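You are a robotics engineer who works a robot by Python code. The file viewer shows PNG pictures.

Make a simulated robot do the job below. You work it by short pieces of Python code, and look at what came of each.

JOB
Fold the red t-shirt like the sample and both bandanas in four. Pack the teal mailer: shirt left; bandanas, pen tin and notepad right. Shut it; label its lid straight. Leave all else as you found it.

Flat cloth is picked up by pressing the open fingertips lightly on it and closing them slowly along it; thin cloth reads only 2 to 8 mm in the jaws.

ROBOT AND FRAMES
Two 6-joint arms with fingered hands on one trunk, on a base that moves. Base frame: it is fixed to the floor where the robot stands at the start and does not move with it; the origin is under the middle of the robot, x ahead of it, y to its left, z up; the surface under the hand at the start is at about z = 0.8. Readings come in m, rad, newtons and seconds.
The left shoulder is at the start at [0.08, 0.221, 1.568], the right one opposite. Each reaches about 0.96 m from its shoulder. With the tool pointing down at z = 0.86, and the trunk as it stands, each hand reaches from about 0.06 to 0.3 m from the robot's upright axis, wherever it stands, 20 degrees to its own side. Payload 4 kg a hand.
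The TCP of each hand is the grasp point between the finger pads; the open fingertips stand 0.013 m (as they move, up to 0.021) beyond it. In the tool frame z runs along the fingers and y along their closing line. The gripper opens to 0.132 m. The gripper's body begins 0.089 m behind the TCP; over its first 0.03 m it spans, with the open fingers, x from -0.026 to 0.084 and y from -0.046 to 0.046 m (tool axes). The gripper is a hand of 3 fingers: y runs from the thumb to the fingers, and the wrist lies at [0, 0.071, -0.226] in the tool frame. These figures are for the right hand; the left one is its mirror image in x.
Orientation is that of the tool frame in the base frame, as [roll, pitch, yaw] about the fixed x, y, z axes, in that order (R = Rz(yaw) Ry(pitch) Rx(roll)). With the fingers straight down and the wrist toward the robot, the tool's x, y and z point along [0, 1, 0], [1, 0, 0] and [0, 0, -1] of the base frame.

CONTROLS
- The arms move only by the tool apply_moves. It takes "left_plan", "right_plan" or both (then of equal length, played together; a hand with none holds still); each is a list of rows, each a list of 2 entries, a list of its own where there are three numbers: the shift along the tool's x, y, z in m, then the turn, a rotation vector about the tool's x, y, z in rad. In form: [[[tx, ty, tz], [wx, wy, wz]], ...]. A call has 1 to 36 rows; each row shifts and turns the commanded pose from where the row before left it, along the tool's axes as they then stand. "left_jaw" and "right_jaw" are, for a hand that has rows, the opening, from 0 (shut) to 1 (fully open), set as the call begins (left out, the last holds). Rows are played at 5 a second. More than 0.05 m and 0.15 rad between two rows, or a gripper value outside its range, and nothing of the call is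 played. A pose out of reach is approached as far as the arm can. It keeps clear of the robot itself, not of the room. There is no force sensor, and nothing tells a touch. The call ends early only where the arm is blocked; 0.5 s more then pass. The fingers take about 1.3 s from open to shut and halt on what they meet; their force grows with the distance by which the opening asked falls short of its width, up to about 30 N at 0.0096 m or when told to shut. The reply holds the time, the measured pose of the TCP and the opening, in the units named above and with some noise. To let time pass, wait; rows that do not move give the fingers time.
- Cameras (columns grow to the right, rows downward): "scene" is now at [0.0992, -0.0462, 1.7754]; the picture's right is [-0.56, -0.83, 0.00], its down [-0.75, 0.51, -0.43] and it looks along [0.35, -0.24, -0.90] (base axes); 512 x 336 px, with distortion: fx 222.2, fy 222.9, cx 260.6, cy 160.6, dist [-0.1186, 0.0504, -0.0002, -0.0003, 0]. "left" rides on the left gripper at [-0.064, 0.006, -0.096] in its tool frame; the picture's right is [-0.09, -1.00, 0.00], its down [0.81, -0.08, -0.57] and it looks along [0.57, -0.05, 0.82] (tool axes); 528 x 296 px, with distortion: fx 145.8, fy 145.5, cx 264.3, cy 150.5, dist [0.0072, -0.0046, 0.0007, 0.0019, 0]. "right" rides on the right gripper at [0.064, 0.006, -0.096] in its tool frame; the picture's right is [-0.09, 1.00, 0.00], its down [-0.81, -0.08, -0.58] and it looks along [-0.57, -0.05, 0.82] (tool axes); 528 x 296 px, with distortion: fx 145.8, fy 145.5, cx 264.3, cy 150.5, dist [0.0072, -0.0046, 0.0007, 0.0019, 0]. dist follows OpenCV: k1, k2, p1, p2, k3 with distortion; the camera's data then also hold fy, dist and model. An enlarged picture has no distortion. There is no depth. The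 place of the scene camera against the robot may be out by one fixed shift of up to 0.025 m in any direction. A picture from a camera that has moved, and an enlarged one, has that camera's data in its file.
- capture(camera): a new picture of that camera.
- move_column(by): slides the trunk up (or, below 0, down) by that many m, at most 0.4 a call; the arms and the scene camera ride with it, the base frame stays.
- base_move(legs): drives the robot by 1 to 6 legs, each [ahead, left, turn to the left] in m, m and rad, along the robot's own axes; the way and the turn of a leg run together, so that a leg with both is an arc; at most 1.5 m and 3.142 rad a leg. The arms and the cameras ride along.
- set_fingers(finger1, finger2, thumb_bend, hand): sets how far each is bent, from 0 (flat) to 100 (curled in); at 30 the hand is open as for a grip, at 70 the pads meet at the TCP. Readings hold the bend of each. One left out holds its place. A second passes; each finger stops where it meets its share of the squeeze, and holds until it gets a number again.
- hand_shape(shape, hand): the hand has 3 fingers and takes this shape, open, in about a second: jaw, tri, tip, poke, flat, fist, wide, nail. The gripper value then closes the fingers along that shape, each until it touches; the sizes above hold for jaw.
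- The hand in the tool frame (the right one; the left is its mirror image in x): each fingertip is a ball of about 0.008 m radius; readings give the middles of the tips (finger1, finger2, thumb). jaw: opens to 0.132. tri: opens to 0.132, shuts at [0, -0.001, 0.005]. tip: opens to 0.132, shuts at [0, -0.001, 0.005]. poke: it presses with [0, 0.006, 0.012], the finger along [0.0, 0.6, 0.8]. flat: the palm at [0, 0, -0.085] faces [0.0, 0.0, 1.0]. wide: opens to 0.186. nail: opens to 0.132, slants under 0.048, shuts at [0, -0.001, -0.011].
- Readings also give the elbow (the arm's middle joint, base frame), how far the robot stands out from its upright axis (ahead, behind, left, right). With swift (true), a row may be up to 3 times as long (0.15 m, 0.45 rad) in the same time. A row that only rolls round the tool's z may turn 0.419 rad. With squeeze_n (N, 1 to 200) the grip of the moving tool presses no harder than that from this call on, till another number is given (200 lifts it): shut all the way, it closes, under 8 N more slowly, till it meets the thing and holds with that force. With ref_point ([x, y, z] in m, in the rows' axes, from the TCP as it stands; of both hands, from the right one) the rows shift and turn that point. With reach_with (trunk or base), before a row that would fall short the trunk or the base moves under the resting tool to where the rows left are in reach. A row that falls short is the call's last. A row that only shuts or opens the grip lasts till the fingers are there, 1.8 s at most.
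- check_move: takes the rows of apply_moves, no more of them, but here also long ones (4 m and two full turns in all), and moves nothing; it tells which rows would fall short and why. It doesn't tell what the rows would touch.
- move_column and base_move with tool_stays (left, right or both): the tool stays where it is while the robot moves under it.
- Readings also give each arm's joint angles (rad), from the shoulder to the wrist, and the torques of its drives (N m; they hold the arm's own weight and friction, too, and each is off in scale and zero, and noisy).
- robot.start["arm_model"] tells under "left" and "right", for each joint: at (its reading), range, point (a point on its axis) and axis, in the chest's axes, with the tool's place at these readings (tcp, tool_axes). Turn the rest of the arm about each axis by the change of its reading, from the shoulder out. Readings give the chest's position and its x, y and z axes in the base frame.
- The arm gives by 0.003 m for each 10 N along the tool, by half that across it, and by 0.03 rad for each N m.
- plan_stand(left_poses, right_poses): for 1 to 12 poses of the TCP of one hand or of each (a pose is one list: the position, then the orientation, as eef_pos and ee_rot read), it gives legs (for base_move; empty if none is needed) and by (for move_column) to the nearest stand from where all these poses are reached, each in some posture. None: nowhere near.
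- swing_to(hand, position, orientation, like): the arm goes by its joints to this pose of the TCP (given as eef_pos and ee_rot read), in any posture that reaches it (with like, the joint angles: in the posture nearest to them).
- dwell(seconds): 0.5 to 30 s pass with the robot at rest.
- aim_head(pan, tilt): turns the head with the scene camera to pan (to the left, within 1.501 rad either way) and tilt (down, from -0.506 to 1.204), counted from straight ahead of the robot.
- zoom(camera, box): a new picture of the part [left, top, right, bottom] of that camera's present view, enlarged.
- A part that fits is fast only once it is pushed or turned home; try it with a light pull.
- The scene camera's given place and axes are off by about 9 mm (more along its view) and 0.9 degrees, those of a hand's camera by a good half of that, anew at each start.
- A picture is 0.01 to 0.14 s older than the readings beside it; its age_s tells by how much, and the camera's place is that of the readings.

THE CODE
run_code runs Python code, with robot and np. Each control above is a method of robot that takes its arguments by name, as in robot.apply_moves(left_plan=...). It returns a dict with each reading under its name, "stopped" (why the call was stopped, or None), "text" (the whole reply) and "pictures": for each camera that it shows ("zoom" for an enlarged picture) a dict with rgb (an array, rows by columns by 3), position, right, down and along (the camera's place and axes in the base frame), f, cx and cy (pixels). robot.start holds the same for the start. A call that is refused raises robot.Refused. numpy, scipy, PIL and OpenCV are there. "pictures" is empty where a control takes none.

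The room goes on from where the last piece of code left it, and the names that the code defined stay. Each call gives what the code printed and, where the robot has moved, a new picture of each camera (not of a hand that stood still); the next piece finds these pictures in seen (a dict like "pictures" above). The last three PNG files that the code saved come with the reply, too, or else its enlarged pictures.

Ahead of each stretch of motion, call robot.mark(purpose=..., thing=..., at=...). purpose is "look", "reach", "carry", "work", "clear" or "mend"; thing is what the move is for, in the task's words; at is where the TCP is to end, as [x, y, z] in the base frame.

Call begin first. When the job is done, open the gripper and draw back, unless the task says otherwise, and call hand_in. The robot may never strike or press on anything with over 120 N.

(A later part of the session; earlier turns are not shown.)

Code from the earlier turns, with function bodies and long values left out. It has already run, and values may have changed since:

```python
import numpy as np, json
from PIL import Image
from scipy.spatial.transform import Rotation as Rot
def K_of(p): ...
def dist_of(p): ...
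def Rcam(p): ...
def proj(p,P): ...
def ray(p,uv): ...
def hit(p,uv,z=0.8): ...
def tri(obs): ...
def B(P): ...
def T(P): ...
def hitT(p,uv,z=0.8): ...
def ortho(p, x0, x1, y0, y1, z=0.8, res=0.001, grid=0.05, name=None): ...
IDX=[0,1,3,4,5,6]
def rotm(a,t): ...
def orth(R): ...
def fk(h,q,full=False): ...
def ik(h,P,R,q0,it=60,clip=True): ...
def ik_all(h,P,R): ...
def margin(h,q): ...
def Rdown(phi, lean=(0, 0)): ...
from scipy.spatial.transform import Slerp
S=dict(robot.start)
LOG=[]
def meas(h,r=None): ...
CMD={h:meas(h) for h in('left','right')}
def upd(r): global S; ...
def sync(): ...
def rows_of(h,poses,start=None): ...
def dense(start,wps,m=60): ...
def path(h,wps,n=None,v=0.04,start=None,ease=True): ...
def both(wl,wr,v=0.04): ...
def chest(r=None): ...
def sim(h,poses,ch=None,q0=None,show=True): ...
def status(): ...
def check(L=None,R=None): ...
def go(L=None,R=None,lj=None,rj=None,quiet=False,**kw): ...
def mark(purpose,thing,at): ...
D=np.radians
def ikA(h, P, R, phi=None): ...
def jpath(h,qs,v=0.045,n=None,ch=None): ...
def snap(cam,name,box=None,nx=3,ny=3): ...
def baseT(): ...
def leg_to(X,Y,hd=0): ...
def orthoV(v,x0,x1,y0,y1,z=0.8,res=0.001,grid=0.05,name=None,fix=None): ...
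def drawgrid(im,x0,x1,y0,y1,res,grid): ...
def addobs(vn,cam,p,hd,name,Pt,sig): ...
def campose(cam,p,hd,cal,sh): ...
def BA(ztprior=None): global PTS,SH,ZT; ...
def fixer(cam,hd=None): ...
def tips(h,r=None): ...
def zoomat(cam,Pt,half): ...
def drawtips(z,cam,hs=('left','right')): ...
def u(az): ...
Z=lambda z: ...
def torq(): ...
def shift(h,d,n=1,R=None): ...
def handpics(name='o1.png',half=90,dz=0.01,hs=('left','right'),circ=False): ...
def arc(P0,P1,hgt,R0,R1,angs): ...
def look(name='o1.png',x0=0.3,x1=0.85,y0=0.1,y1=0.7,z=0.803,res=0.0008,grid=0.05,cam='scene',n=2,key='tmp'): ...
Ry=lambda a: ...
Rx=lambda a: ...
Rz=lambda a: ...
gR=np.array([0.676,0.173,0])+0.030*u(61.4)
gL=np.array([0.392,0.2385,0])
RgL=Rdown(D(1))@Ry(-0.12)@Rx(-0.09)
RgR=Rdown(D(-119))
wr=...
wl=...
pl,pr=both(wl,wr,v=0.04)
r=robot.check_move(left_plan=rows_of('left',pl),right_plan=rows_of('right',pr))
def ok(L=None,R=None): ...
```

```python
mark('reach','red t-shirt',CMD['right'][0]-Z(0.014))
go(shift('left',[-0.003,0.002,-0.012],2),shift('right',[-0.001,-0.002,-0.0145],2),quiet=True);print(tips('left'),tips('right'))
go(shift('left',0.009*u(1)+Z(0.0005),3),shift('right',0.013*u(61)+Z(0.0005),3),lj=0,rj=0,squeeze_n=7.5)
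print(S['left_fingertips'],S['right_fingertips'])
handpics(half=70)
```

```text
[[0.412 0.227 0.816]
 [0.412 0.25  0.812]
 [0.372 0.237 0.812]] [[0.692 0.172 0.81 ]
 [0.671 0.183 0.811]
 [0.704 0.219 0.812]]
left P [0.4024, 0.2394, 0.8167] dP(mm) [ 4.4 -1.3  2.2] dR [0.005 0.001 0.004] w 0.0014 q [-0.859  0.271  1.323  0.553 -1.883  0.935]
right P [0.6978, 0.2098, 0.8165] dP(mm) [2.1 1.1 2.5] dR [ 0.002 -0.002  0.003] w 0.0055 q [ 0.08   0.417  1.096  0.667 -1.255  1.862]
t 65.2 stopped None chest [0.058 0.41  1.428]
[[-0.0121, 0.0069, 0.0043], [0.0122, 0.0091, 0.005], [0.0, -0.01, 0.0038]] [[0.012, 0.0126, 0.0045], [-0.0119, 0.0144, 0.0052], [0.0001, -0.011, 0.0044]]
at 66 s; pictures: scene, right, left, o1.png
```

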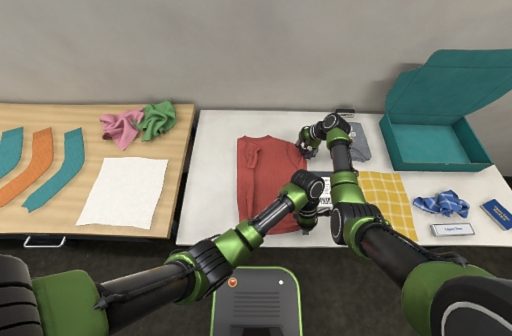

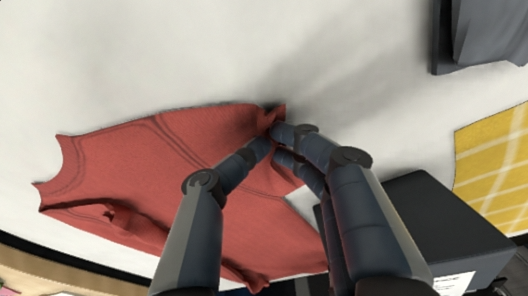

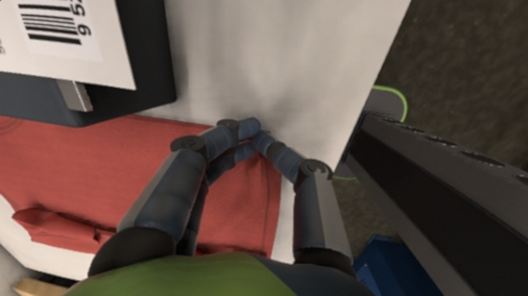

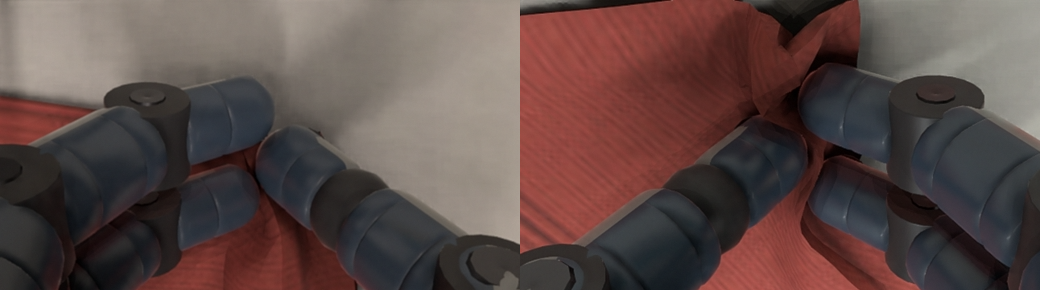

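```python
A_R=(CMD['right'][0].copy(),np.array([0.684,0.394,0.832]),0.070,CMD['right'][1],Rdown(D(-80),(0.15,0)))
A_L=(CMD['left'][0].copy(),np.array([0.384,0.350,0.827]),0.043,CMD['left'][1],Rdown(D(22),(0.1,-0.6)))
angs=[0,8,20,34,48,62,76,90,104,118,132,146,160,172,180]
fl,fr=arc(*A_L,angs),arc(*A_R,angs)
print(sim('left',fl)[:,5]);sim('right',fr)
if ok(fl,fr):
    mark('work','red t-shirt',A_R[1])
    go(fl[:6],fr[:6],lj=0,rj=0,squeeze_n=25);print(S['left_fingertips'])
    handpics(half=130)
```

```text
left n 15 err 0.0000 margin 0.10 q_end [-0.421 -0.148  1.688  0.968 -1.774  0.669]
[-1.877 -1.88  -1.886 -1.893 -1.899 -1.903 -1.903 -1.9   -1.893 -1.881 -1.865 -1.845 -1.819 -1.793 -1.774]
right n 15 err 0.0000 margin 0.52 q_end [-0.246  0.475  1.043  0.677 -1.371  1.501]
left P [0.3968, 0.2701, 0.8571] dP(mm) [2.5 0.5 1.3] dR [-0.003 -0.003  0.   ] w 0.0 q [-0.747  0.112  1.616  0.712 -1.902  0.962]
right P [0.6952, 0.2609, 0.8794] dP(mm) [ 2.7  3.  -1.2] dR [ 0.004 -0.002  0.003] w 0.0 q [-0.007  0.403  1.304  0.661 -1.459  1.838]
t 67.4 stopped None chest [0.06  0.411 1.428]
[[-0.0117, 0.0029, 0.0049], [0.012, 0.0032, 0.0038], [0.0007, -0.0004, 0.0023]]
at 68 s; pictures: scene, right, left, o1.png
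```

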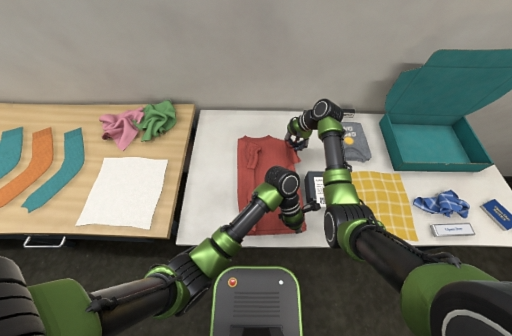

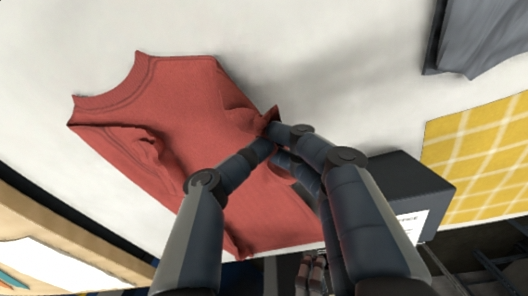

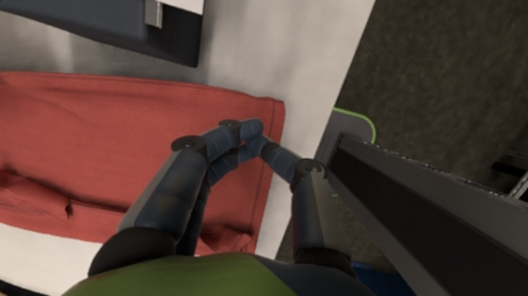

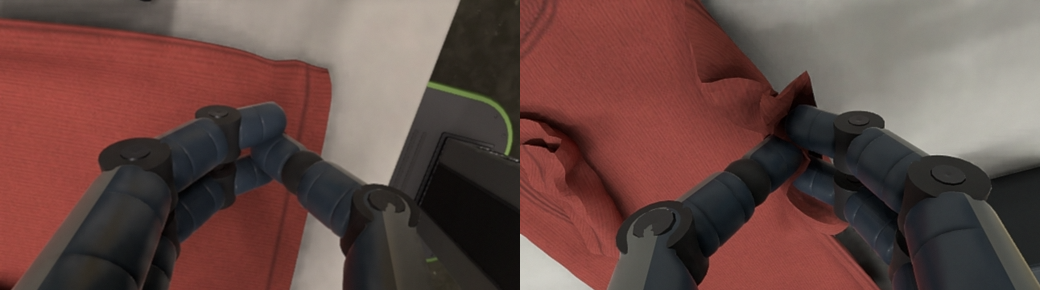

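```python
a=look('o1.png',cam='left',x0=0.33,x1=0.56,y0=0.16,y1=0.34,z=0.802,res=0.0003,grid=0.02)
a=look('o2.png')
def gap(h):
    f=np.array(S[h+'_fingertips']);return np.round((f[:2,1]-f[2,1])*1000,1)
print(gap('left'),gap('right'))
```

```text
[3.3 3.6] [11.5 10.7]
at 73 s; pictures: o1.png, o2.png
```

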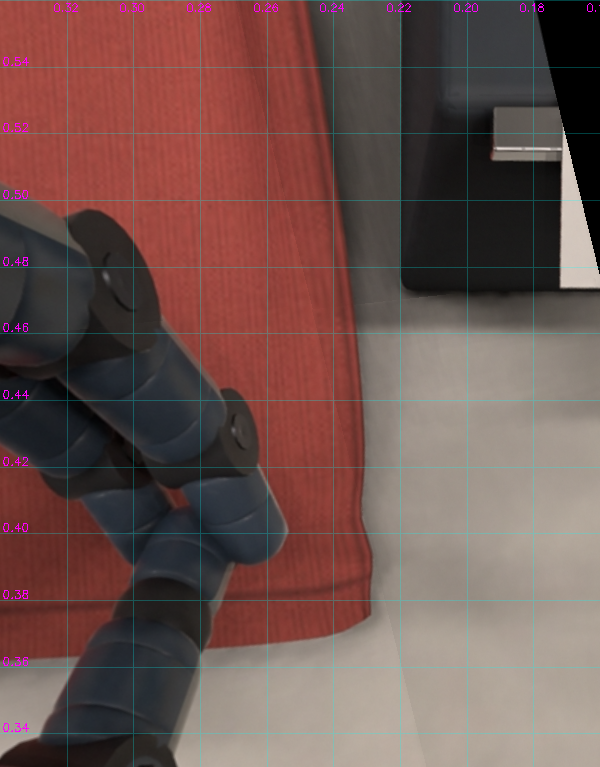

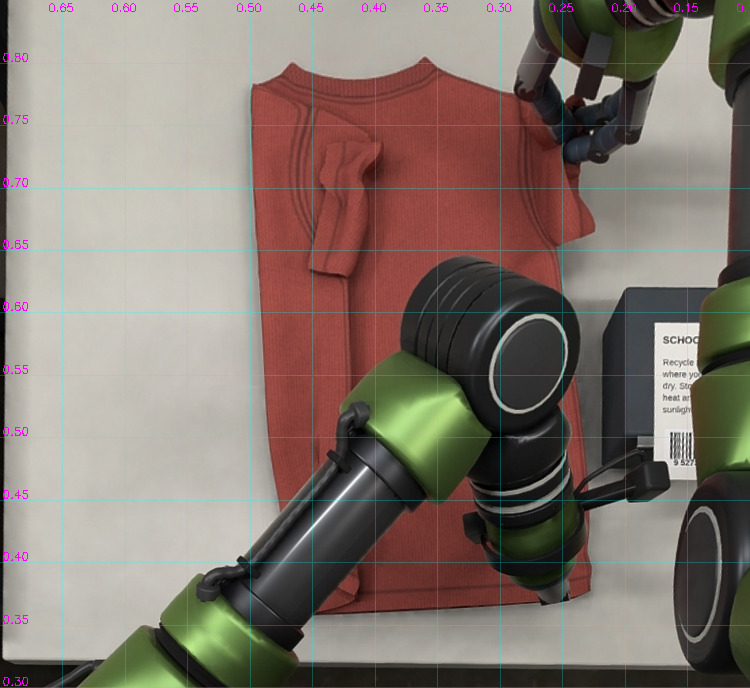

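```python
RgL=Rdown(D(0))@Ry(-0.09)@Rx(-0.07)
g=np.array([0.4015,0.238,0.8135])
pl=path('left',[(g+[-0.002,0.008,0.022],RgL),(g+Z(0.009),RgL),(g,RgL)],v=0.02)
mark('mend','red t-shirt',g)
go(pl,None,lj=0.033/0.132,quiet=True);print(tips('left'))
z=zoomat('left',meas('left')[0]-Z(0.01),70)
go(shift('left',0.009*u(0)+Z(0.0005),4),None,lj=0,squeeze_n=7.5);print(gap('left'),gap('right'))
z=zoomat('left',meas('left')[0]-Z(0.01),70)
```

```text
[[0.426 0.237 0.834]
 [0.424 0.261 0.832]
 [0.375 0.248 0.831]]
left P [0.4126, 0.249, 0.8363] dP(mm) [ 2.1 11.  22.3] dR [-0.017  0.002  0.011] w 0.0002 q [-0.827  0.281  1.367  0.569 -1.969  0.942]
right P [0.6951, 0.2604, 0.8795] dP(mm) [ 2.6  2.5 -1.1] dR [0.004 0.002 0.001] w 0.0 q [-0.007  0.401  1.306  0.663 -1.461  1.84 ]
t 76.3 stopped None chest [0.059 0.41  1.427]
[13. 14.] [11.5 10.7]
at 76 s; pictures: scene, left, 303_zoom.png, 306_zoom.png
```

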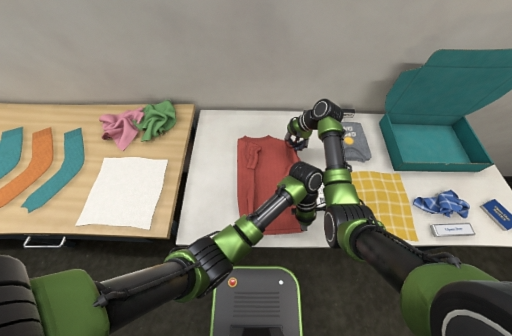

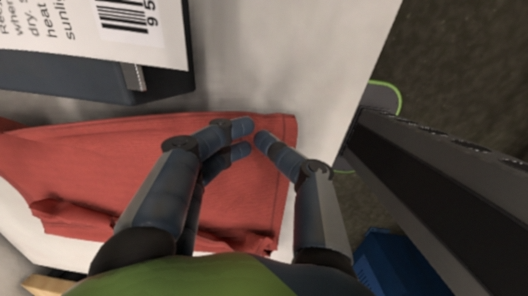

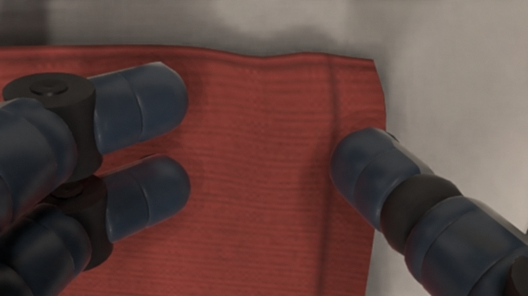

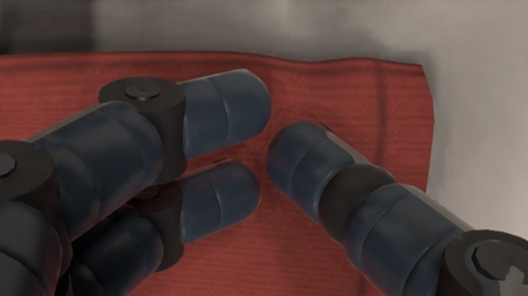

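```python
print(LOG[-2]['text'][:200]);print('...');print(LOG[-2]['text'][-900:]);print(LOG[-2].keys())
```

```text
t: 74.9
left_eef_pos: [0.4709, -0.0198, 0.8367]
left_ee_rot: [3.074, 0.105, 0.985]
left_width: 0.032
left_shape: jaw
left_bend: [60.0, 60.0, 61.0]
left_fingertips: [[-0.0118, 0.0252, 0.0053], [0.012, 
...
t hand out of reach, approached as far as the arm can: row 5 (row 5: the arm would meet the other arm; short by 0.017 m and 0.017 rad)
right_eef_pos: [0.7209, -0.1768, 0.8796]
right_ee_rot: [-3.136, -0.05, -0.87]
right_width: 0.0
right_shape: jaw
right_bend: [71.0, 71.0, 70.0]
right_fingertips: [[0.0119, 0.0064, 0.0055], [-0.0115, 0.0056, 0.006], [0.0, -0.0051, 0.0043]]
right_joint angles: [-0.007, 0.401, 0.0, 1.306, 0.663, -1.461, 1.84]
right_joint torques: [-0.21, 16.03, -1.3, 8.48, 0.35, 0.19, -0.02]
right_elbow: [0.3711, -0.0209, 1.0994]
left joints allow a turn about the tool's z of: [0.0, -1.92]
trunk travel left (down, up): [-0.681, 0.159]
robot x, y, heading: [0.2802, 0.3079, -0.597]
stands out: [0.719, 0.29, 0.321, 0.294]
chest position: [0.2802, 0.3051, 1.4269]
chest axes: [[0.8262, -0.5633, -0.0024], [0.5634, 0.8262, 0.0008], [0.0016, -0.002, 1.0]]
head pan, tilt: [0.0, 1.049]
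dict_keys(['stopped', 'text', 't', 'left_eef_pos', 'left_ee_rot', 'left_width', 'left_shape', 'left_bend', 'left_fingertips', 'left_joint angles', 'left_joint torques', 'left_elbow', 'left hand out of reach, approached as far as the arm can', 'right_eef_pos', 'right_ee_rot', 'right_width', 'right_shape', 'right_bend', 'right_fingertips', 'right_joint angles', 'right_joint torques', 'right_elbow', "left joints allow a turn about the tool's z of", 'trunk travel left (down, up)', 'robot x, y, heading', 'stands out', 'chest position', 'chest axes', 'head pan, tilt', 'pictures'])
at 76 s; pictures: none, as the robot has not moved
```

```python
def go(L=None,R=None,lj=None,rj=None,quiet=False,**kw):
    a=dict(kw)
    if L is not None:a['left_plan']=rows_of('left',L)
    if R is not None:a['right_plan']=rows_of('right',R)
    if lj is not None:a['left_jaw']=lj
    if rj is not None:a['right_jaw']=rj
    r=upd(robot.apply_moves(**a))
    if L is not None:CMD['left']=(np.array(L[-1][0],float),L[-1][1])
    if R is not None:CMD['right']=(np.array(R[-1][0],float),R[-1][1])
    bad=[(k,r[k]) for k in r if 'reach' in k or 'short' in k or 'block' in k]
    if r['stopped'] or bad:
        status();sync();raise RuntimeError('move fell short: %s %s'%(r['stopped'],bad))
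    if not quiet:status()
    return r
CMD['left']=meas('left')
g=np.array([0.404,0.2368,0.8135])
pr=arc(*A_R,[54,44,33,24,18,18])
pl=path('left',[(g+[0.002,0.007,0.021],RgL),(g+Z(0.010),RgL),(g,RgL)],n=6)
if ok(pl,pr):
    go(pl,pr,lj=0.033/0.132,squeeze_n=25);print(tips('left'),gap('right'))
    a=look('o1.png',cam='left',x0=0.33,x1=0.50,y0=0.16,y1=0.34,z=0.802,res=0.0003,grid=0.02)
```

```text
left P [0.4033, 0.2359, 0.818] dP(mm) [-0.7 -0.9  4.5] dR [-0.001 -0.001  0.   ] w 0.032 q [-0.866  0.307  1.272  0.55  -1.908  0.934]
right P [0.6968, 0.2149, 0.8357] dP(mm) [ 1.4  1.6 -0.4] dR [0.    0.001 0.001] w 0.0 q [ 0.072  0.408  1.168  0.663 -1.33   1.85 ]
t 77.8 stopped None chest [0.059 0.41  1.427]
[[0.428 0.224 0.815]
 [0.427 0.248 0.813]
 [0.378 0.235 0.812]] [11.5 10.7]
at 78 s; pictures: scene, right, left, o1.png
```

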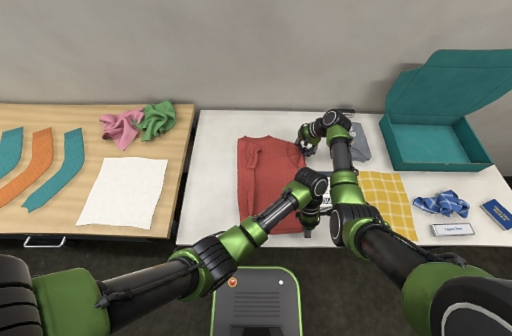

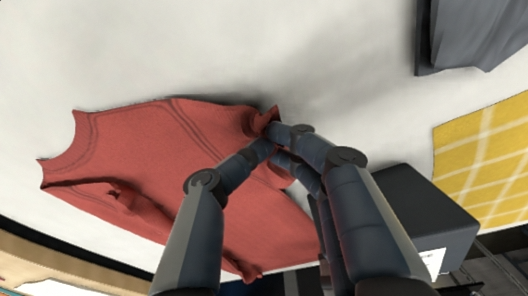

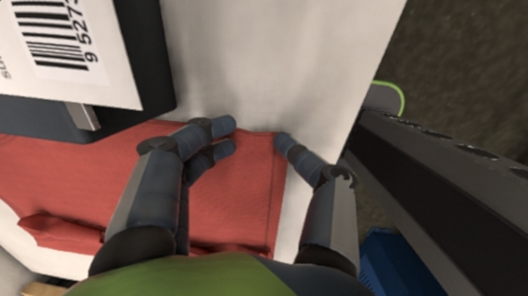

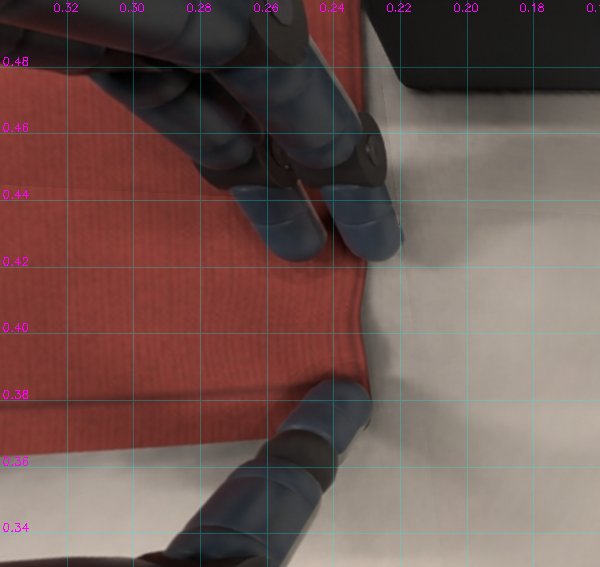

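```python
go(shift('left',[0.009,0.001,0.001],4),None,lj=0,squeeze_n=7.5);print(gap('left'),gap('right'))
z=zoomat('left',meas('left')[0]-Z(0.01),70)
```

```text
left P [0.4129, 0.2374, 0.8162] dP(mm) [-0.1 -0.4  1.7] dR [ 0.    -0.003  0.   ] w 0.0 q [-0.852  0.321  1.251  0.543 -1.908  0.918]
right P [0.6971, 0.2149, 0.8357] dP(mm) [ 1.8  1.6 -0.4] dR [-0.001 -0.001  0.001] w 0.0 q [ 0.072  0.407  1.169  0.661 -1.328  1.85 ]
t 79.4 stopped None chest [0.059 0.41  1.427]
[15.8 18. ] [11.5 10.7]
at 80 s; pictures: scene, left, 319_zoom.png
```

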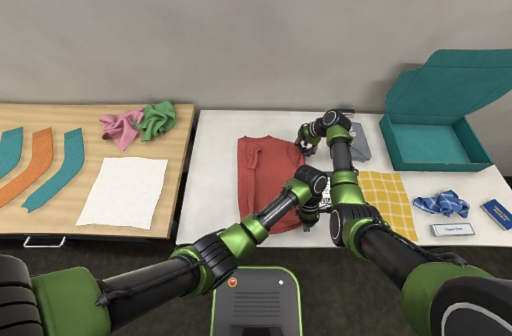

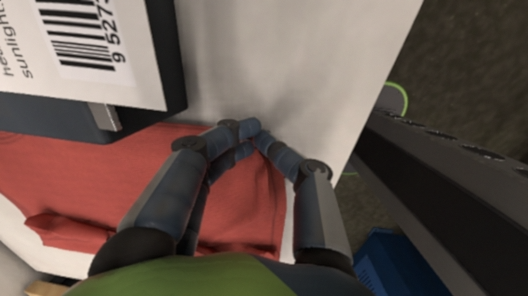

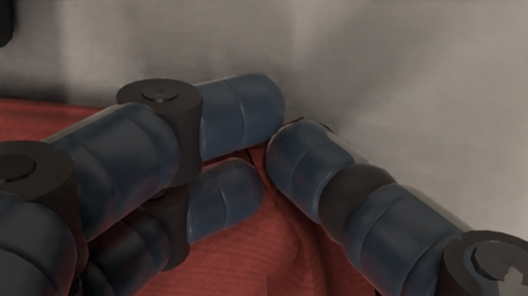

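```python
go(shift('left',[0,0,0],1),None,lj=0,squeeze_n=15);print(gap('left'),S['left_fingertips'])
z=zoomat('left',meas('left')[0]-Z(0.01),50)
```

```text
left P [0.4135, 0.237, 0.8179] dP(mm) [ 0.5 -0.8  3.4] dR [-0.001 -0.006 -0.   ] w 0.0 q [-0.85   0.321  1.255  0.541 -1.909  0.916]
right P [0.697, 0.2148, 0.8357] dP(mm) [ 1.7  1.6 -0.4] dR [-0.001 -0.001  0.001] w 0.0 q [ 0.072  0.407  1.169  0.661 -1.328  1.85 ]
t 80.3 stopped None chest [0.059 0.41  1.427]
[ 7.1 12.6] [[-0.0126, 0.0005, 0.0054], [0.0121, 0.006, 0.0076], [-0.0002, -0.0066, 0.0052]]
at 80 s; pictures: scene, 323_zoom.png
```

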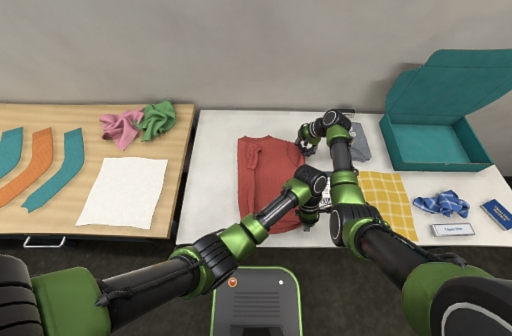

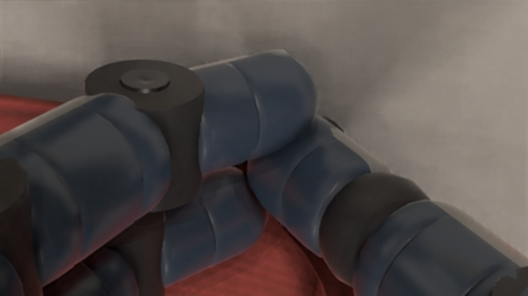

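```python
A_R=(A_R[0],np.array([0.686,0.388,0.832]),0.068,A_R[3],Rdown(D(-80),(0.15,0)))
A_L=(CMD['left'][0].copy(),np.array([0.392,0.345,0.827]),0.043,CMD['left'][1],Rdown(D(22),(0.1,-0.6)))
fl=arc(*A_L,[8,20,34,48,62,76,90,104,118,132,146,160,172,180]);fr=arc(*A_R,[20,26,36,48,62,76,90,104,118,132,146,160,172,180])
if ok(fl,fr):
    mark('work','red t-shirt',A_R[1])
    go(fl,fr);print(gap('left'),gap('right'))
    a=look();handpics('o2.png',half=150)
```

```text
left P [0.3908, 0.3461, 0.8278] dP(mm) [-1.2  1.1  0.8] dR [-0.001 -0.001  0.008] w 0.0 q [-0.431 -0.145  1.691  0.97  -1.761  0.681]
right P [0.6884, 0.3882, 0.8295] dP(mm) [ 2.4  0.2 -2.5] dR [0.004 0.004 0.002] w 0.0 q [-0.237  0.471  1.049  0.682 -1.381  1.494]
t 84.5 stopped None chest [0.059 0.411 1.428]
[2.2 2.4] [9.1 9.8]
at 87 s; pictures: scene, right, left, o1.png, o2.png
```

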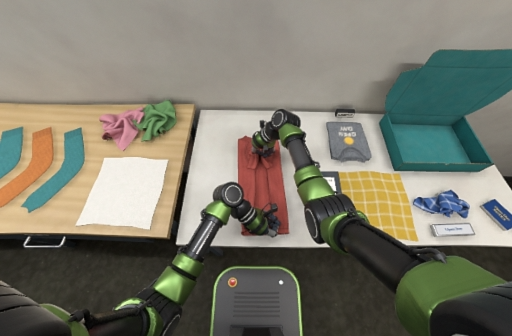

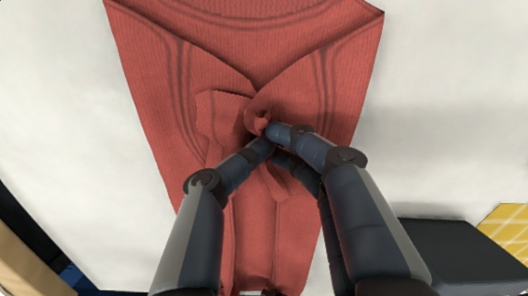

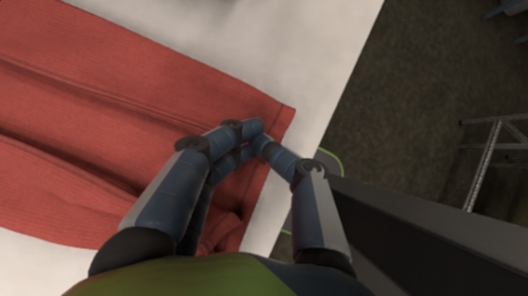

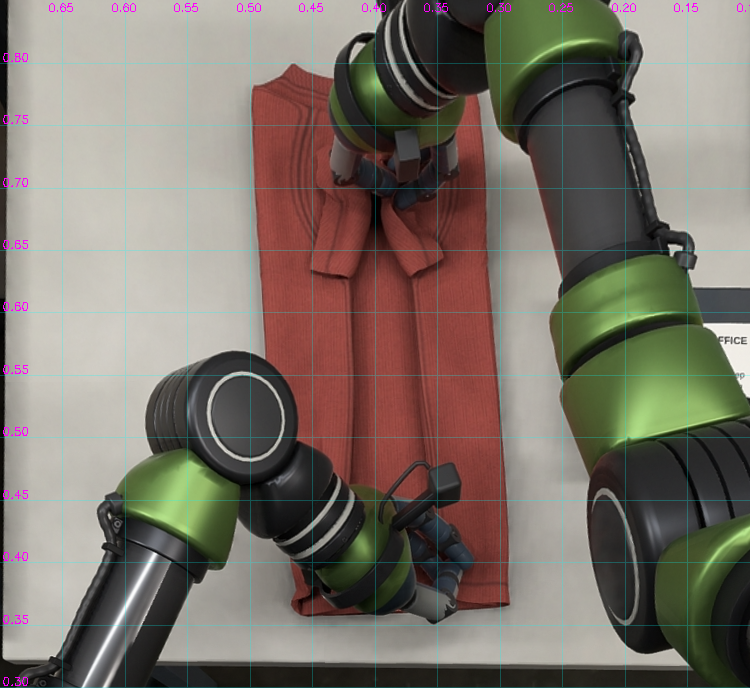

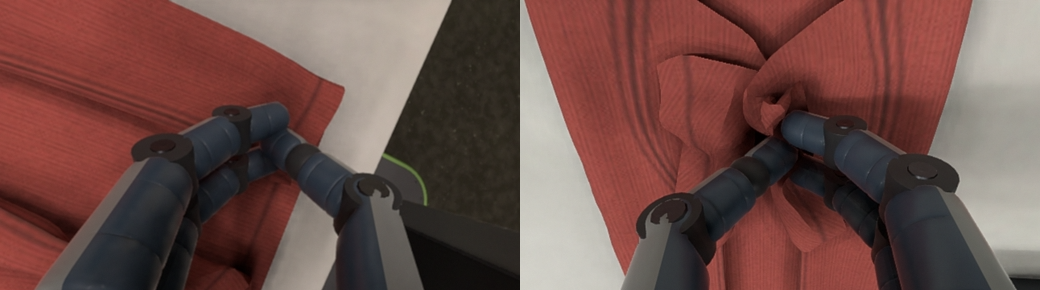

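```python
PL,RL=CMD['left'];PR,RR=CMD['right']
wl=[(PL+[0.005,0.025,0.04],Rdown(D(35),(0.12,-0.5))),([0.50,0.50,0.92],Rdown(D(85),(0.2,-0.1))),([0.62,0.55,0.95],Rdown(D(112),(0.2,0)))]
wr=[(PR+[0,0,0.012],RR),(PR+[0,-0.004,0.04],RR),([0.665,0.31,0.92],Rdown(D(-100),(0.18,0))),([0.64,0.265,0.95],Rdown(D(-112),(0.2,0)))]
pl,pr=both(wl,wr,v=0.04)
sim('left',pl);sim('right',pr)
if ok(pl,pr):
    mark('clear','red t-shirt',pr[-1][0])
    go(pl,pr,lj=0.036/0.132,rj=0.02/0.132,squeeze_n=25)
    a=look(x0=0.33,x1=0.85,y0=0.22,y1=0.58,res=0.0006,grid=0.02)
```

```text
left n 13 err 0.0000 margin 0.23 q_end [-0.045  0.132  1.858  0.618 -1.48   2.038]
right n 13 err 0.0000 margin 0.52 q_end [-0.016  0.181  1.793  0.635 -1.481  2.008]
left P [0.6191, 0.5512, 0.9494] dP(mm) [-0.9  1.2 -0.6] dR [-0.005 -0.004  0.006] w 0.0352 q [-0.035  0.115  1.878  0.625 -1.478  2.037]
right P [0.6418, 0.2667, 0.9486] dP(mm) [ 1.8  1.7 -1.4] dR [ 0.006  0.004 -0.   ] w 0.0211 q [-0.021  0.178  1.798  0.635 -1.48   2.014]
t 94.4 stopped None chest [0.059 0.411 1.428]
at 94 s; pictures: scene, right, left, o1.png
```

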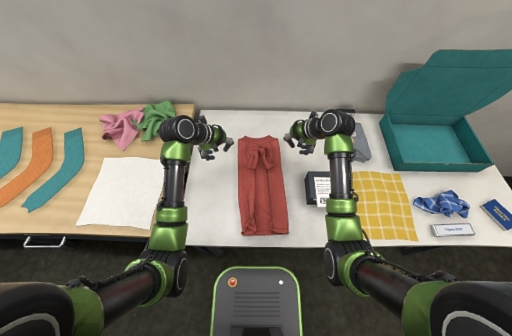

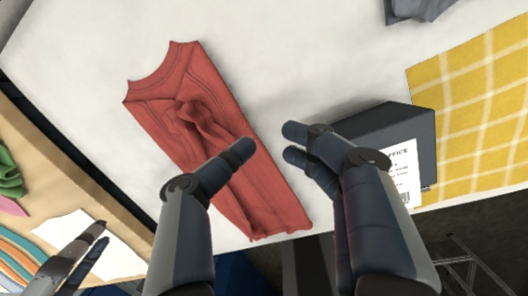

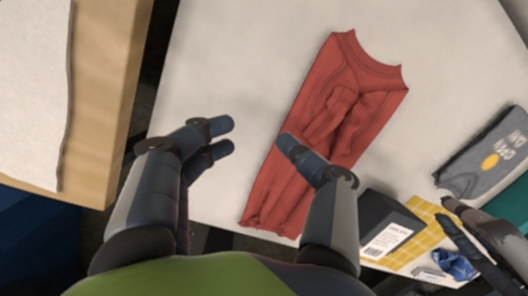

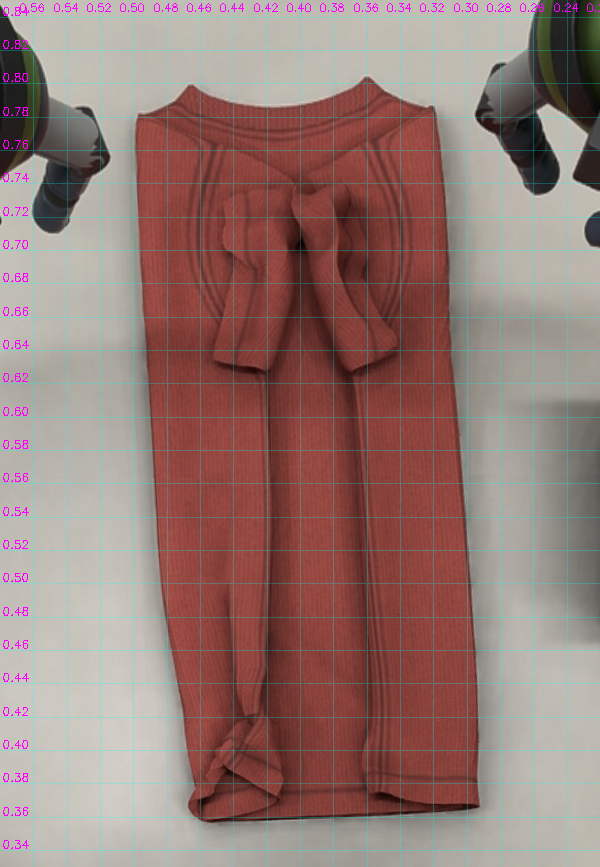

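```python
def chk(L,R):
    a={}
    if L:a['left_plan']=rows_of('left',L)
    if R:a['right_plan']=rows_of('right',R)
    return robot.check_move(**a)['text']
for phi in(95,110,125):
    seps=[0.16,0.14,0.13,0.12,0.11,0.10,0.09,0.08]
    L=[([0.66,0.41+s/2,0.88],Rdown(D(phi))) for s in seps];R=[([0.66,0.41-s/2,0.88],Rdown(D(-phi))) for s in seps]
    print(phi,chk(L,R)[:260].replace('\n',' | '))
# end pose of the flip, trunk 0.06 lower (poses shifted up)
for phi,ln in((90,0.9),(75,1.0),(90,1.1),(105,1.1),(90,1.3)):
    L=[([0.55,0.47,1.02],Rdown(D(100),(0.5,0))),([0.43,0.46,0.98],Rdown(D(phi),(0.8,0))),([0.375,0.45,0.895],Rdown(D(phi),(ln,0)))]
    R=[([0.55,0.33,1.02],Rdown(D(-100),(0.5,0))),([0.43,0.32,0.98],Rdown(D(-phi),(0.8,0))),([0.375,0.31,0.895],Rdown(D(-phi),(ln,0)))]
    print(phi,ln,chk(L,R)[:330].replace('\n',' | '));sim('left',L);sim('right',R)
```

```text
95 every row is in reach | left fingertips at the last pose, as now bent (base frame): [[0.821, 0.018, 0.874], [0.8, 0.03, 0.875], [0.784, -0.022, 0.877]] | right fingertips at the last pose, as now bent (base frame): [[0.754, -0.088, 0.874], [0.735, -0.073, 0.874], 
110 every row is in reach | left fingertips at the last pose, as now bent (base frame): [[0.815, 0.024, 0.874], [0.792, 0.03, 0.875], [0.791, -0.025, 0.877]] | right fingertips at the last pose, as now bent (base frame): [[0.748, -0.087, 0.874], [0.734, -0.067, 0.874]
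125 every row is in reach | left fingertips at the last pose, as now bent (base frame): [[0.809, 0.028, 0.874], [0.785, 0.027, 0.875], [0.798, -0.026, 0.877]] | right fingertips at the last pose, as now bent (base frame): [[0.743, -0.084, 0.874], [0.735, -0.062, 0.874
90 0.9 every row is in reach | left fingertips at the last pose, as now bent (base frame): [[0.586, 0.176, 0.9], [0.573, 0.185, 0.882], [0.549, 0.137, 0.892]] | right fingertips at the last pose, as now bent (base frame): [[0.486, 0.023, 0.9], [0.473, 0.031, 0.881], [0.5, 0.058, 0.891]]
left n 3 err 0.0000 margin 0.18 q_end [-1.058 -0.679  2.135 -0.504 -0.444  2.62 ]
right n 3 err 0.0000 margin 0.14 q_end [-0.641 -0.817  2.177  0.504 -0.331  1.477]
75 1.0 every row is in reach | left fingertips at the last pose, as now bent (base frame): [[0.586, 0.171, 0.907], [0.578, 0.184, 0.888], [0.546, 0.14, 0.887]] | right fingertips at the last pose, as now bent (base frame): [[0.489, 0.025, 0.905], [0.475, 0.027, 0.885], [0.497, 0.059, 0.888]]
left n 3 err 0.0000 margin 0.16 q_end [-1.089 -0.676  2.124 -0.422 -0.52   2.3  ]
right n 3 err 0.0000 margin 0.13 q_end [-0.691 -0.817  2.168  0.335 -0.392  1.395]
90 1.1 left hand would fall short: row 3 (row 3: joint 6 at its end (1 is at the shoulder); short by 0.018 m and 0.052 rad; another posture of the arm reaches the last pose; with reach_with the robot looks for a place from which the rows are in reach) | right hand would fall short: row 3 (row 3: the arm can't take that pose from this pos
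left n 3 err 0.0825 margin 0.00 q_end [-1.257 -0.673  2.02  -1.232 -0.497  3.002]
right n 3 err 0.0617 margin 0.00 q_end [-0.88  -0.823  2.065 -1.298 -0.118  3.002]
105 1.1 left hand would fall short: row 3 (row 3: joint 6 at its end (1 is at the shoulder); short by 0.054 m and 0.157 rad; another posture of the arm reaches the last pose; with reach_with the robot looks for a place from which the rows are in reach) | right hand would fall short: row 3 (row 3: the arm can't take that pose from this pos
left n 3 err 0.2436 margin 0.00 q_end [-1.47  -0.617  1.946 -1.528 -0.763  3.002]
right n 3 err 0.0000 margin 0.17 q_end [-1.018 -0.81   2.004  1.116  0.363  1.05 ]
90 1.3 left hand would fall short: row 3 (row 3: joint 6 at its end (1 is at the shoulder); short by 0.038 m and 0.175 rad; another posture of the arm reaches the last pose; with reach_with the robot looks for a place from which the rows are in reach) | right hand would fall short: row 3 (row 3: the arm can't take that pose from this pos
left n 3 err 0.1825 margin 0.00 q_end [-1.47  -0.619  1.857 -1.626 -0.734  3.002]
right n 3 err 0.0000 margin 0.14 q_end [-1.125 -0.789  1.914  1.089  0.454  0.793]
at 94 s; pictures: scene
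```

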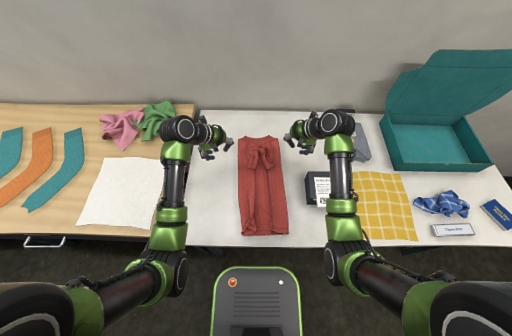

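```python
O=np.array([0.7835,0.4085,0]);aa=u(2);ll=u(92)
gL=O+0.043*ll+0.001*aa+0.023*u(101);gR=O-0.041*ll+0.003*aa+0.0235*u(-97)
RgL=Rdown(D(101))@Ry(-0.03)@Rx(-0.04);RgR=Rdown(D(-97))@Ry(0.03)@Rx(-0.04)
print(gL,gR,RgL[:,2],RgR[:,2])
mark('reach','red t-shirt',gL+Z(0.83))
upd(robot.move_column(by=-0.075));sync()
wl=[(gL+[-0.04,0.025,0.875],Rdown(D(104),(0.08,0))),(gL+[0,0.005,0.845],RgL),(gL+[0,0.003,0.828],RgL)]
wr=[(gR+[-0.04,-0.025,0.875],Rdown(D(-101),(0.08,0))),(gR+[0,-0.005,0.845],RgR),(gR+[0,-0.003,0.828],RgR)]
pl,pr=both(wl,wr,v=0.04)
sim('left',pl);sim('right',pr)
if ok(pl,pr):
    go(pl,pr,lj=0.030/0.132,rj=0.031/0.132)
    print(tips('left'),tips('right'))
    a=look('o1.png',cam='left',x0=0.70,x1=0.84,y0=0.36,y1=0.54,z=0.802,res=0.0003,grid=0.02)
    a=look('o2.png',cam='right',x0=0.70,x1=0.84,y0=0.28,y1=0.46,z=0.802,res=0.0003,grid=0.02)
    z=zoomat('scene',O+Z(0.86),40);Image.fromarray(z['rgb']).save('o3.png')
```

```text
[0.779 0.474 0.   ] [0.785 0.344 0.   ] [ 0.022  0.045 -0.999] [ 0.025 -0.043 -0.999]
left n 7 err 0.0000 margin 0.52 q_end [-0.156  0.792  0.709  0.632 -1.283  1.791]
right n 7 err 0.0000 margin 0.51 q_end [-0.138  0.849  0.601  0.655 -1.293  1.687]
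left P [0.78, 0.476, 0.8278] dP(mm) [ 1.4 -1.1 -0.2] dR [-0.005  0.     0.004] w 0.0309 q [-0.152  0.771  0.756  0.632 -1.3    1.805]
right P [0.7847, 0.3418, 0.8247] dP(mm) [-0.4  0.5 -3.3] dR [-0.002 -0.006 -0.001] w 0.0311 q [-0.145  0.805  0.689  0.642 -1.319  1.716]
t 98.8 stopped None chest [0.062 0.411 1.353]
[[0.787 0.501 0.824]
 [0.764 0.495 0.823]
 [0.785 0.453 0.823]] [[0.794 0.316 0.822]
 [0.77  0.321 0.82 ]
 [0.788 0.365 0.82 ]]
at 99 s; pictures: scene, right, left, o1.png, o2.png, o3.png
```

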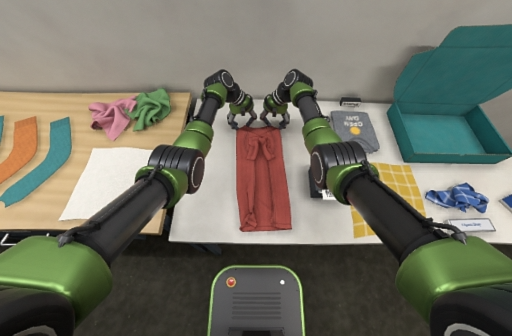

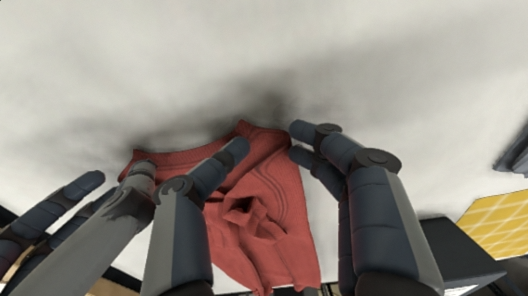

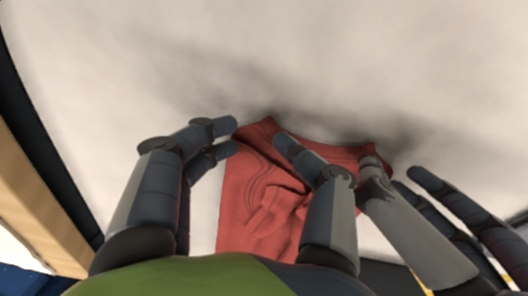

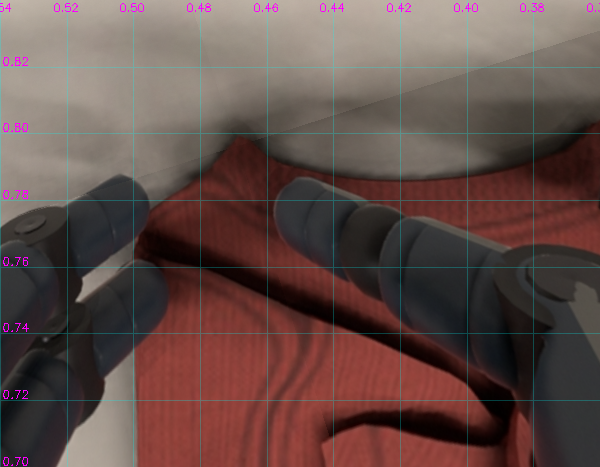

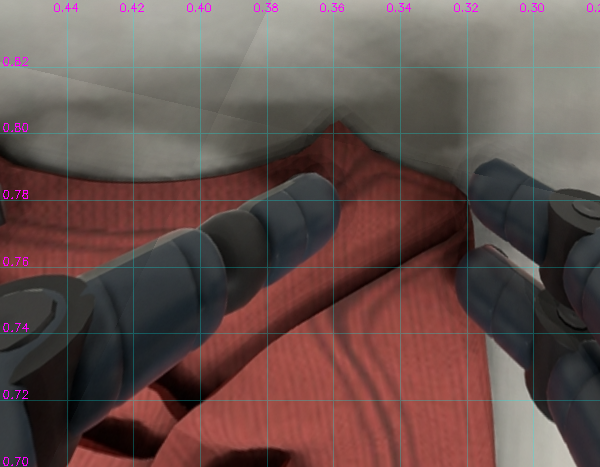

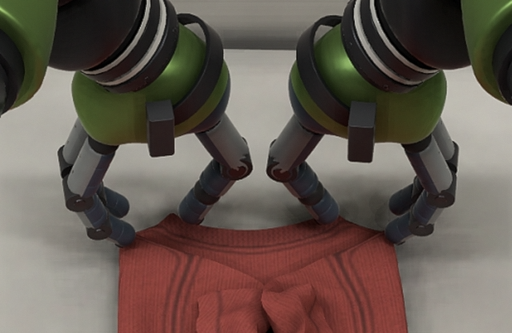

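```python
go(shift('left',[-0.003,0,-0.015],2),shift('right',[-0.004,0,-0.0135],2),quiet=True);print(tips('left'),tips('right'))
go(shift('left',-0.009*u(101)+Z(0.0005),4),shift('right',-0.009*u(-97)+Z(0.0005),4),lj=0,rj=0,squeeze_n=7.5,quiet=True)
print(gap('left'),gap('right'))
go(shift('left',[0,0,0]),shift('right',[0,0,0]),lj=0,rj=0,squeeze_n=18)
print(gap('left'),gap('right'))
handpics(half=70)
z=zoomat('scene',O+Z(0.84),40);Image.fromarray(z['rgb']).save('o3.png')
```

```text
[[0.785 0.501 0.812]
 [0.761 0.496 0.813]
 [0.782 0.453 0.811]] [[0.791 0.315 0.812]
 [0.767 0.32  0.811]
 [0.785 0.365 0.811]]
[18.7 23.3] [16.6 17.7]
left P [0.7787, 0.4682, 0.8162] dP(mm) [ 1.4 -0.1  2.7] dR [-0.003  0.001  0.001] w 0.0001 q [-0.166  0.785  0.695  0.639 -1.257  1.785]
right P [0.781, 0.3519, 0.818] dP(mm) [-1.2  1.6  3. ] dR [ 0.001 -0.007  0.   ] w 0.0 q [-0.161  0.815  0.641  0.649 -1.276  1.703]
t 101.9 stopped None chest [0.06  0.411 1.354]
[15.5 20.2] [ 5.4 13.5]
at 102 s; pictures: scene, right, left, o1.png, o3.png
```

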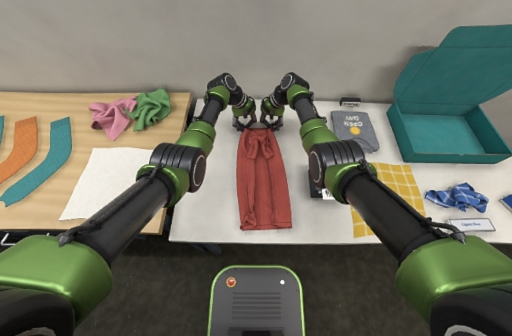

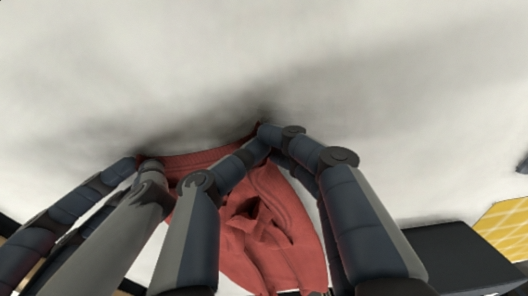

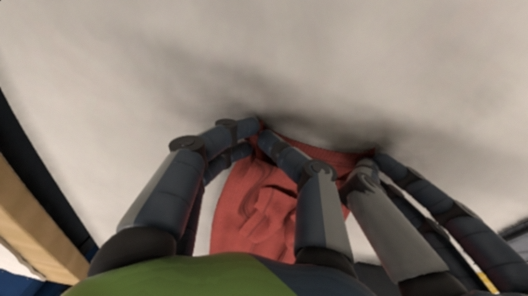

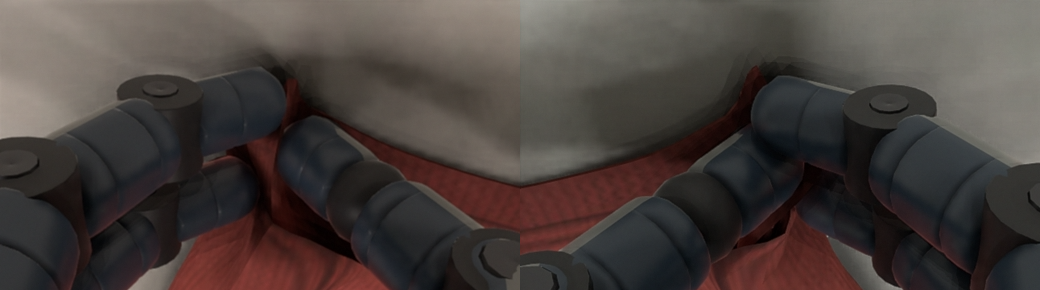

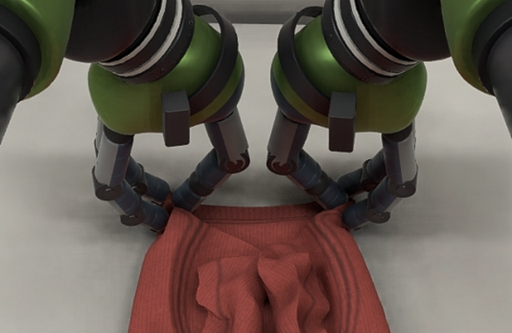

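```python
XF=0.5765
def flipR(h,phi,lam,sig):
    s=1 if h=='left' else -1
    return rotm([0,1,0],-lam)@rotm([1,0,0],-s*sig)@Rdown(D(s*phi))
print(flipR('left',90,0.5,0.2)[:,2])
def flip_pose(h,th):
    P0=CMD0[h][0];s=1 if h=='left' else -1
    f=th/168.
    r0=(P0[0]-XF)*(1-f)+0.186*f
    r=r0*(1-0.13*np.sin(D(2*th))**2*(1 if th<150 else max(0,(168-th)/18))-0.05*np.sin(D(th)))
    X=XF+r*np.cos(D(th));z=0.8135+r*np.sin(D(th))
    Y=P0[1]+(0.383-0.4095)*(1-np.cos(D(th)))/2
    lam=np.interp(th,[0,70,112,160,168],[0,0.65,0.65,1.35,1.38]);sig=np.interp(th,[0,70,112,168],[0,0.15,0.15,0.15])
    phi=np.interp(th,[0,70,112,168],[99,92,92,82])
    R=flipR(h,phi,lam,sig)
    if th<30:R=Slerp([0,1],Rot.from_matrix([CMD0[h][1],R]))(th/30).as_matrix()
    return np.array([X,Y,z]),R
CMD0={h:CMD[h] for h in CMD}
a1=[3,9,17,26,35,44,53,61,67,70];a2=[114,119,125,131,137,143,149,155,160,164,167,168]
C,Rc=chest()
for h in('left','right'):
    p1=[flip_pose(h,t) for t in a1];q=sim(h,p1);print(p1[-1][0],flip_pose(h,112)[0])
    p2=[flip_pose(h,t) for t in [112]+a2];q2=sim(h,p2,ch=(C-np.array([0.125,0,0]),Rc),q0=q[-1]);print(q2[:,IDX],p2[-1][0])
    rw=np.array(rows_of(h,p1));print(np.linalg.norm(rw,axis=2).max(0));rw=np.array(rows_of(h,p2[1:],p2[0]));print(np.linalg.norm(rw,axis=2).max(0))
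```

```text
[ 0.47  -0.199 -0.86 ]
left n 10 err 0.0000 margin 0.49 q_end [-0.19   0.094  2.076  0.729 -1.404  1.669]
[0.636 0.46  0.978] [0.513 0.45  0.971]
left n 13 err 0.0000 margin 0.46 q_end [-0.461 -0.453  1.844  1.44  -0.399  0.087]
[[-0.214  0.093  2.054  0.716 -1.375  1.669]
 [-0.22   0.062  2.068  0.714 -1.342  1.635]
 [-0.236 -0.014  2.093  0.712 -1.256  1.545]
 [-0.257 -0.1    2.105  0.721 -1.144  1.427]
 [-0.279 -0.178  2.104  0.741 -1.025  1.3  ]
 [-0.304 -0.248  2.089  0.778 -0.903  1.16 ]
 [-0.331 -0.311  2.062  0.837 -0.78   1.003]
 [-0.361 -0.364  2.022  0.929 -0.658  0.815]
 [-0.399 -0.415  1.977  1.069 -0.538  0.585]
 [-0.431 -0.442  1.919  1.257 -0.452  0.324]
 [-0.448 -0.451  1.886  1.341 -0.421  0.213]
 [-0.458 -0.454  1.855  1.414 -0.403  0.12 ]
 [-0.461 -0.453  1.844  1.44  -0.399  0.087]] [0.396 0.442 0.852]
[0.03  0.125]
[0.02  0.092]
right n 10 err 0.0000 margin 0.48 q_end [-0.122  0.089  2.088  0.774 -1.446  1.635]
[0.637 0.342 0.98 ] [0.512 0.332 0.973]
right n 13 err 0.0000 margin 0.43 q_end [-0.161 -0.5    1.87   1.477 -0.689 -0.018]
[[-0.096  0.076  2.078  0.792 -1.445  1.603]
 [-0.098  0.044  2.092  0.794 -1.416  1.564]
 [-0.101 -0.035  2.118  0.803 -1.338  1.46 ]
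 [-0.105 -0.124  2.132  0.826 -1.239  1.323]
 [-0.11  -0.206  2.13   0.862 -1.136  1.174]
 [-0.115 -0.28   2.116  0.916 -1.035  1.01 ]
 [-0.122 -0.346  2.089  0.991 -0.936  0.828]
 [-0.13  -0.403  2.049  1.094 -0.846  0.621]
 [-0.141 -0.457  2.004  1.227 -0.766  0.386]
 [-0.151 -0.486  1.945  1.368 -0.715  0.161]
 [-0.156 -0.497  1.911  1.421 -0.7    0.073]
 [-0.16  -0.5    1.881  1.463 -0.691  0.005]
 [-0.161 -0.5    1.87   1.477 -0.689 -0.018]] [0.396 0.324 0.852]
[0.031 0.12 ]
[0.02  0.092]
at 102 s; pictures: none, as the robot has not moved
```

```python
pl=[flip_pose('left',t) for t in a1];pr=[flip_pose('right',t) for t in a1]
if ok(pl,pr):
    mark('work','red t-shirt',flip_pose('left',168)[0])
    go(pl,pr);print(gap('left'),gap('right'))
    z=zoomat('scene',np.array([0.6,0.4,0.87]),90)
```

```text
left P [0.6371, 0.4607, 0.9789] dP(mm) [0.7 1.2 0.9] dR [-0.003  0.007  0.002] w 0.0001 q [-0.178  0.091  2.087  0.742 -1.419  1.674]
right P [0.6371, 0.3438, 0.9764] dP(mm) [-0.1  2.2 -4. ] dR [-0.009 -0.001  0.002] w 0.0 q [-0.136  0.08   2.098  0.761 -1.443  1.635]
t 105.2 stopped None chest [0.059 0.41  1.353]
[14.5 20.2] [ 6.2 13.8]
at 106 s; pictures: scene, right, left, 387_zoom.png
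```

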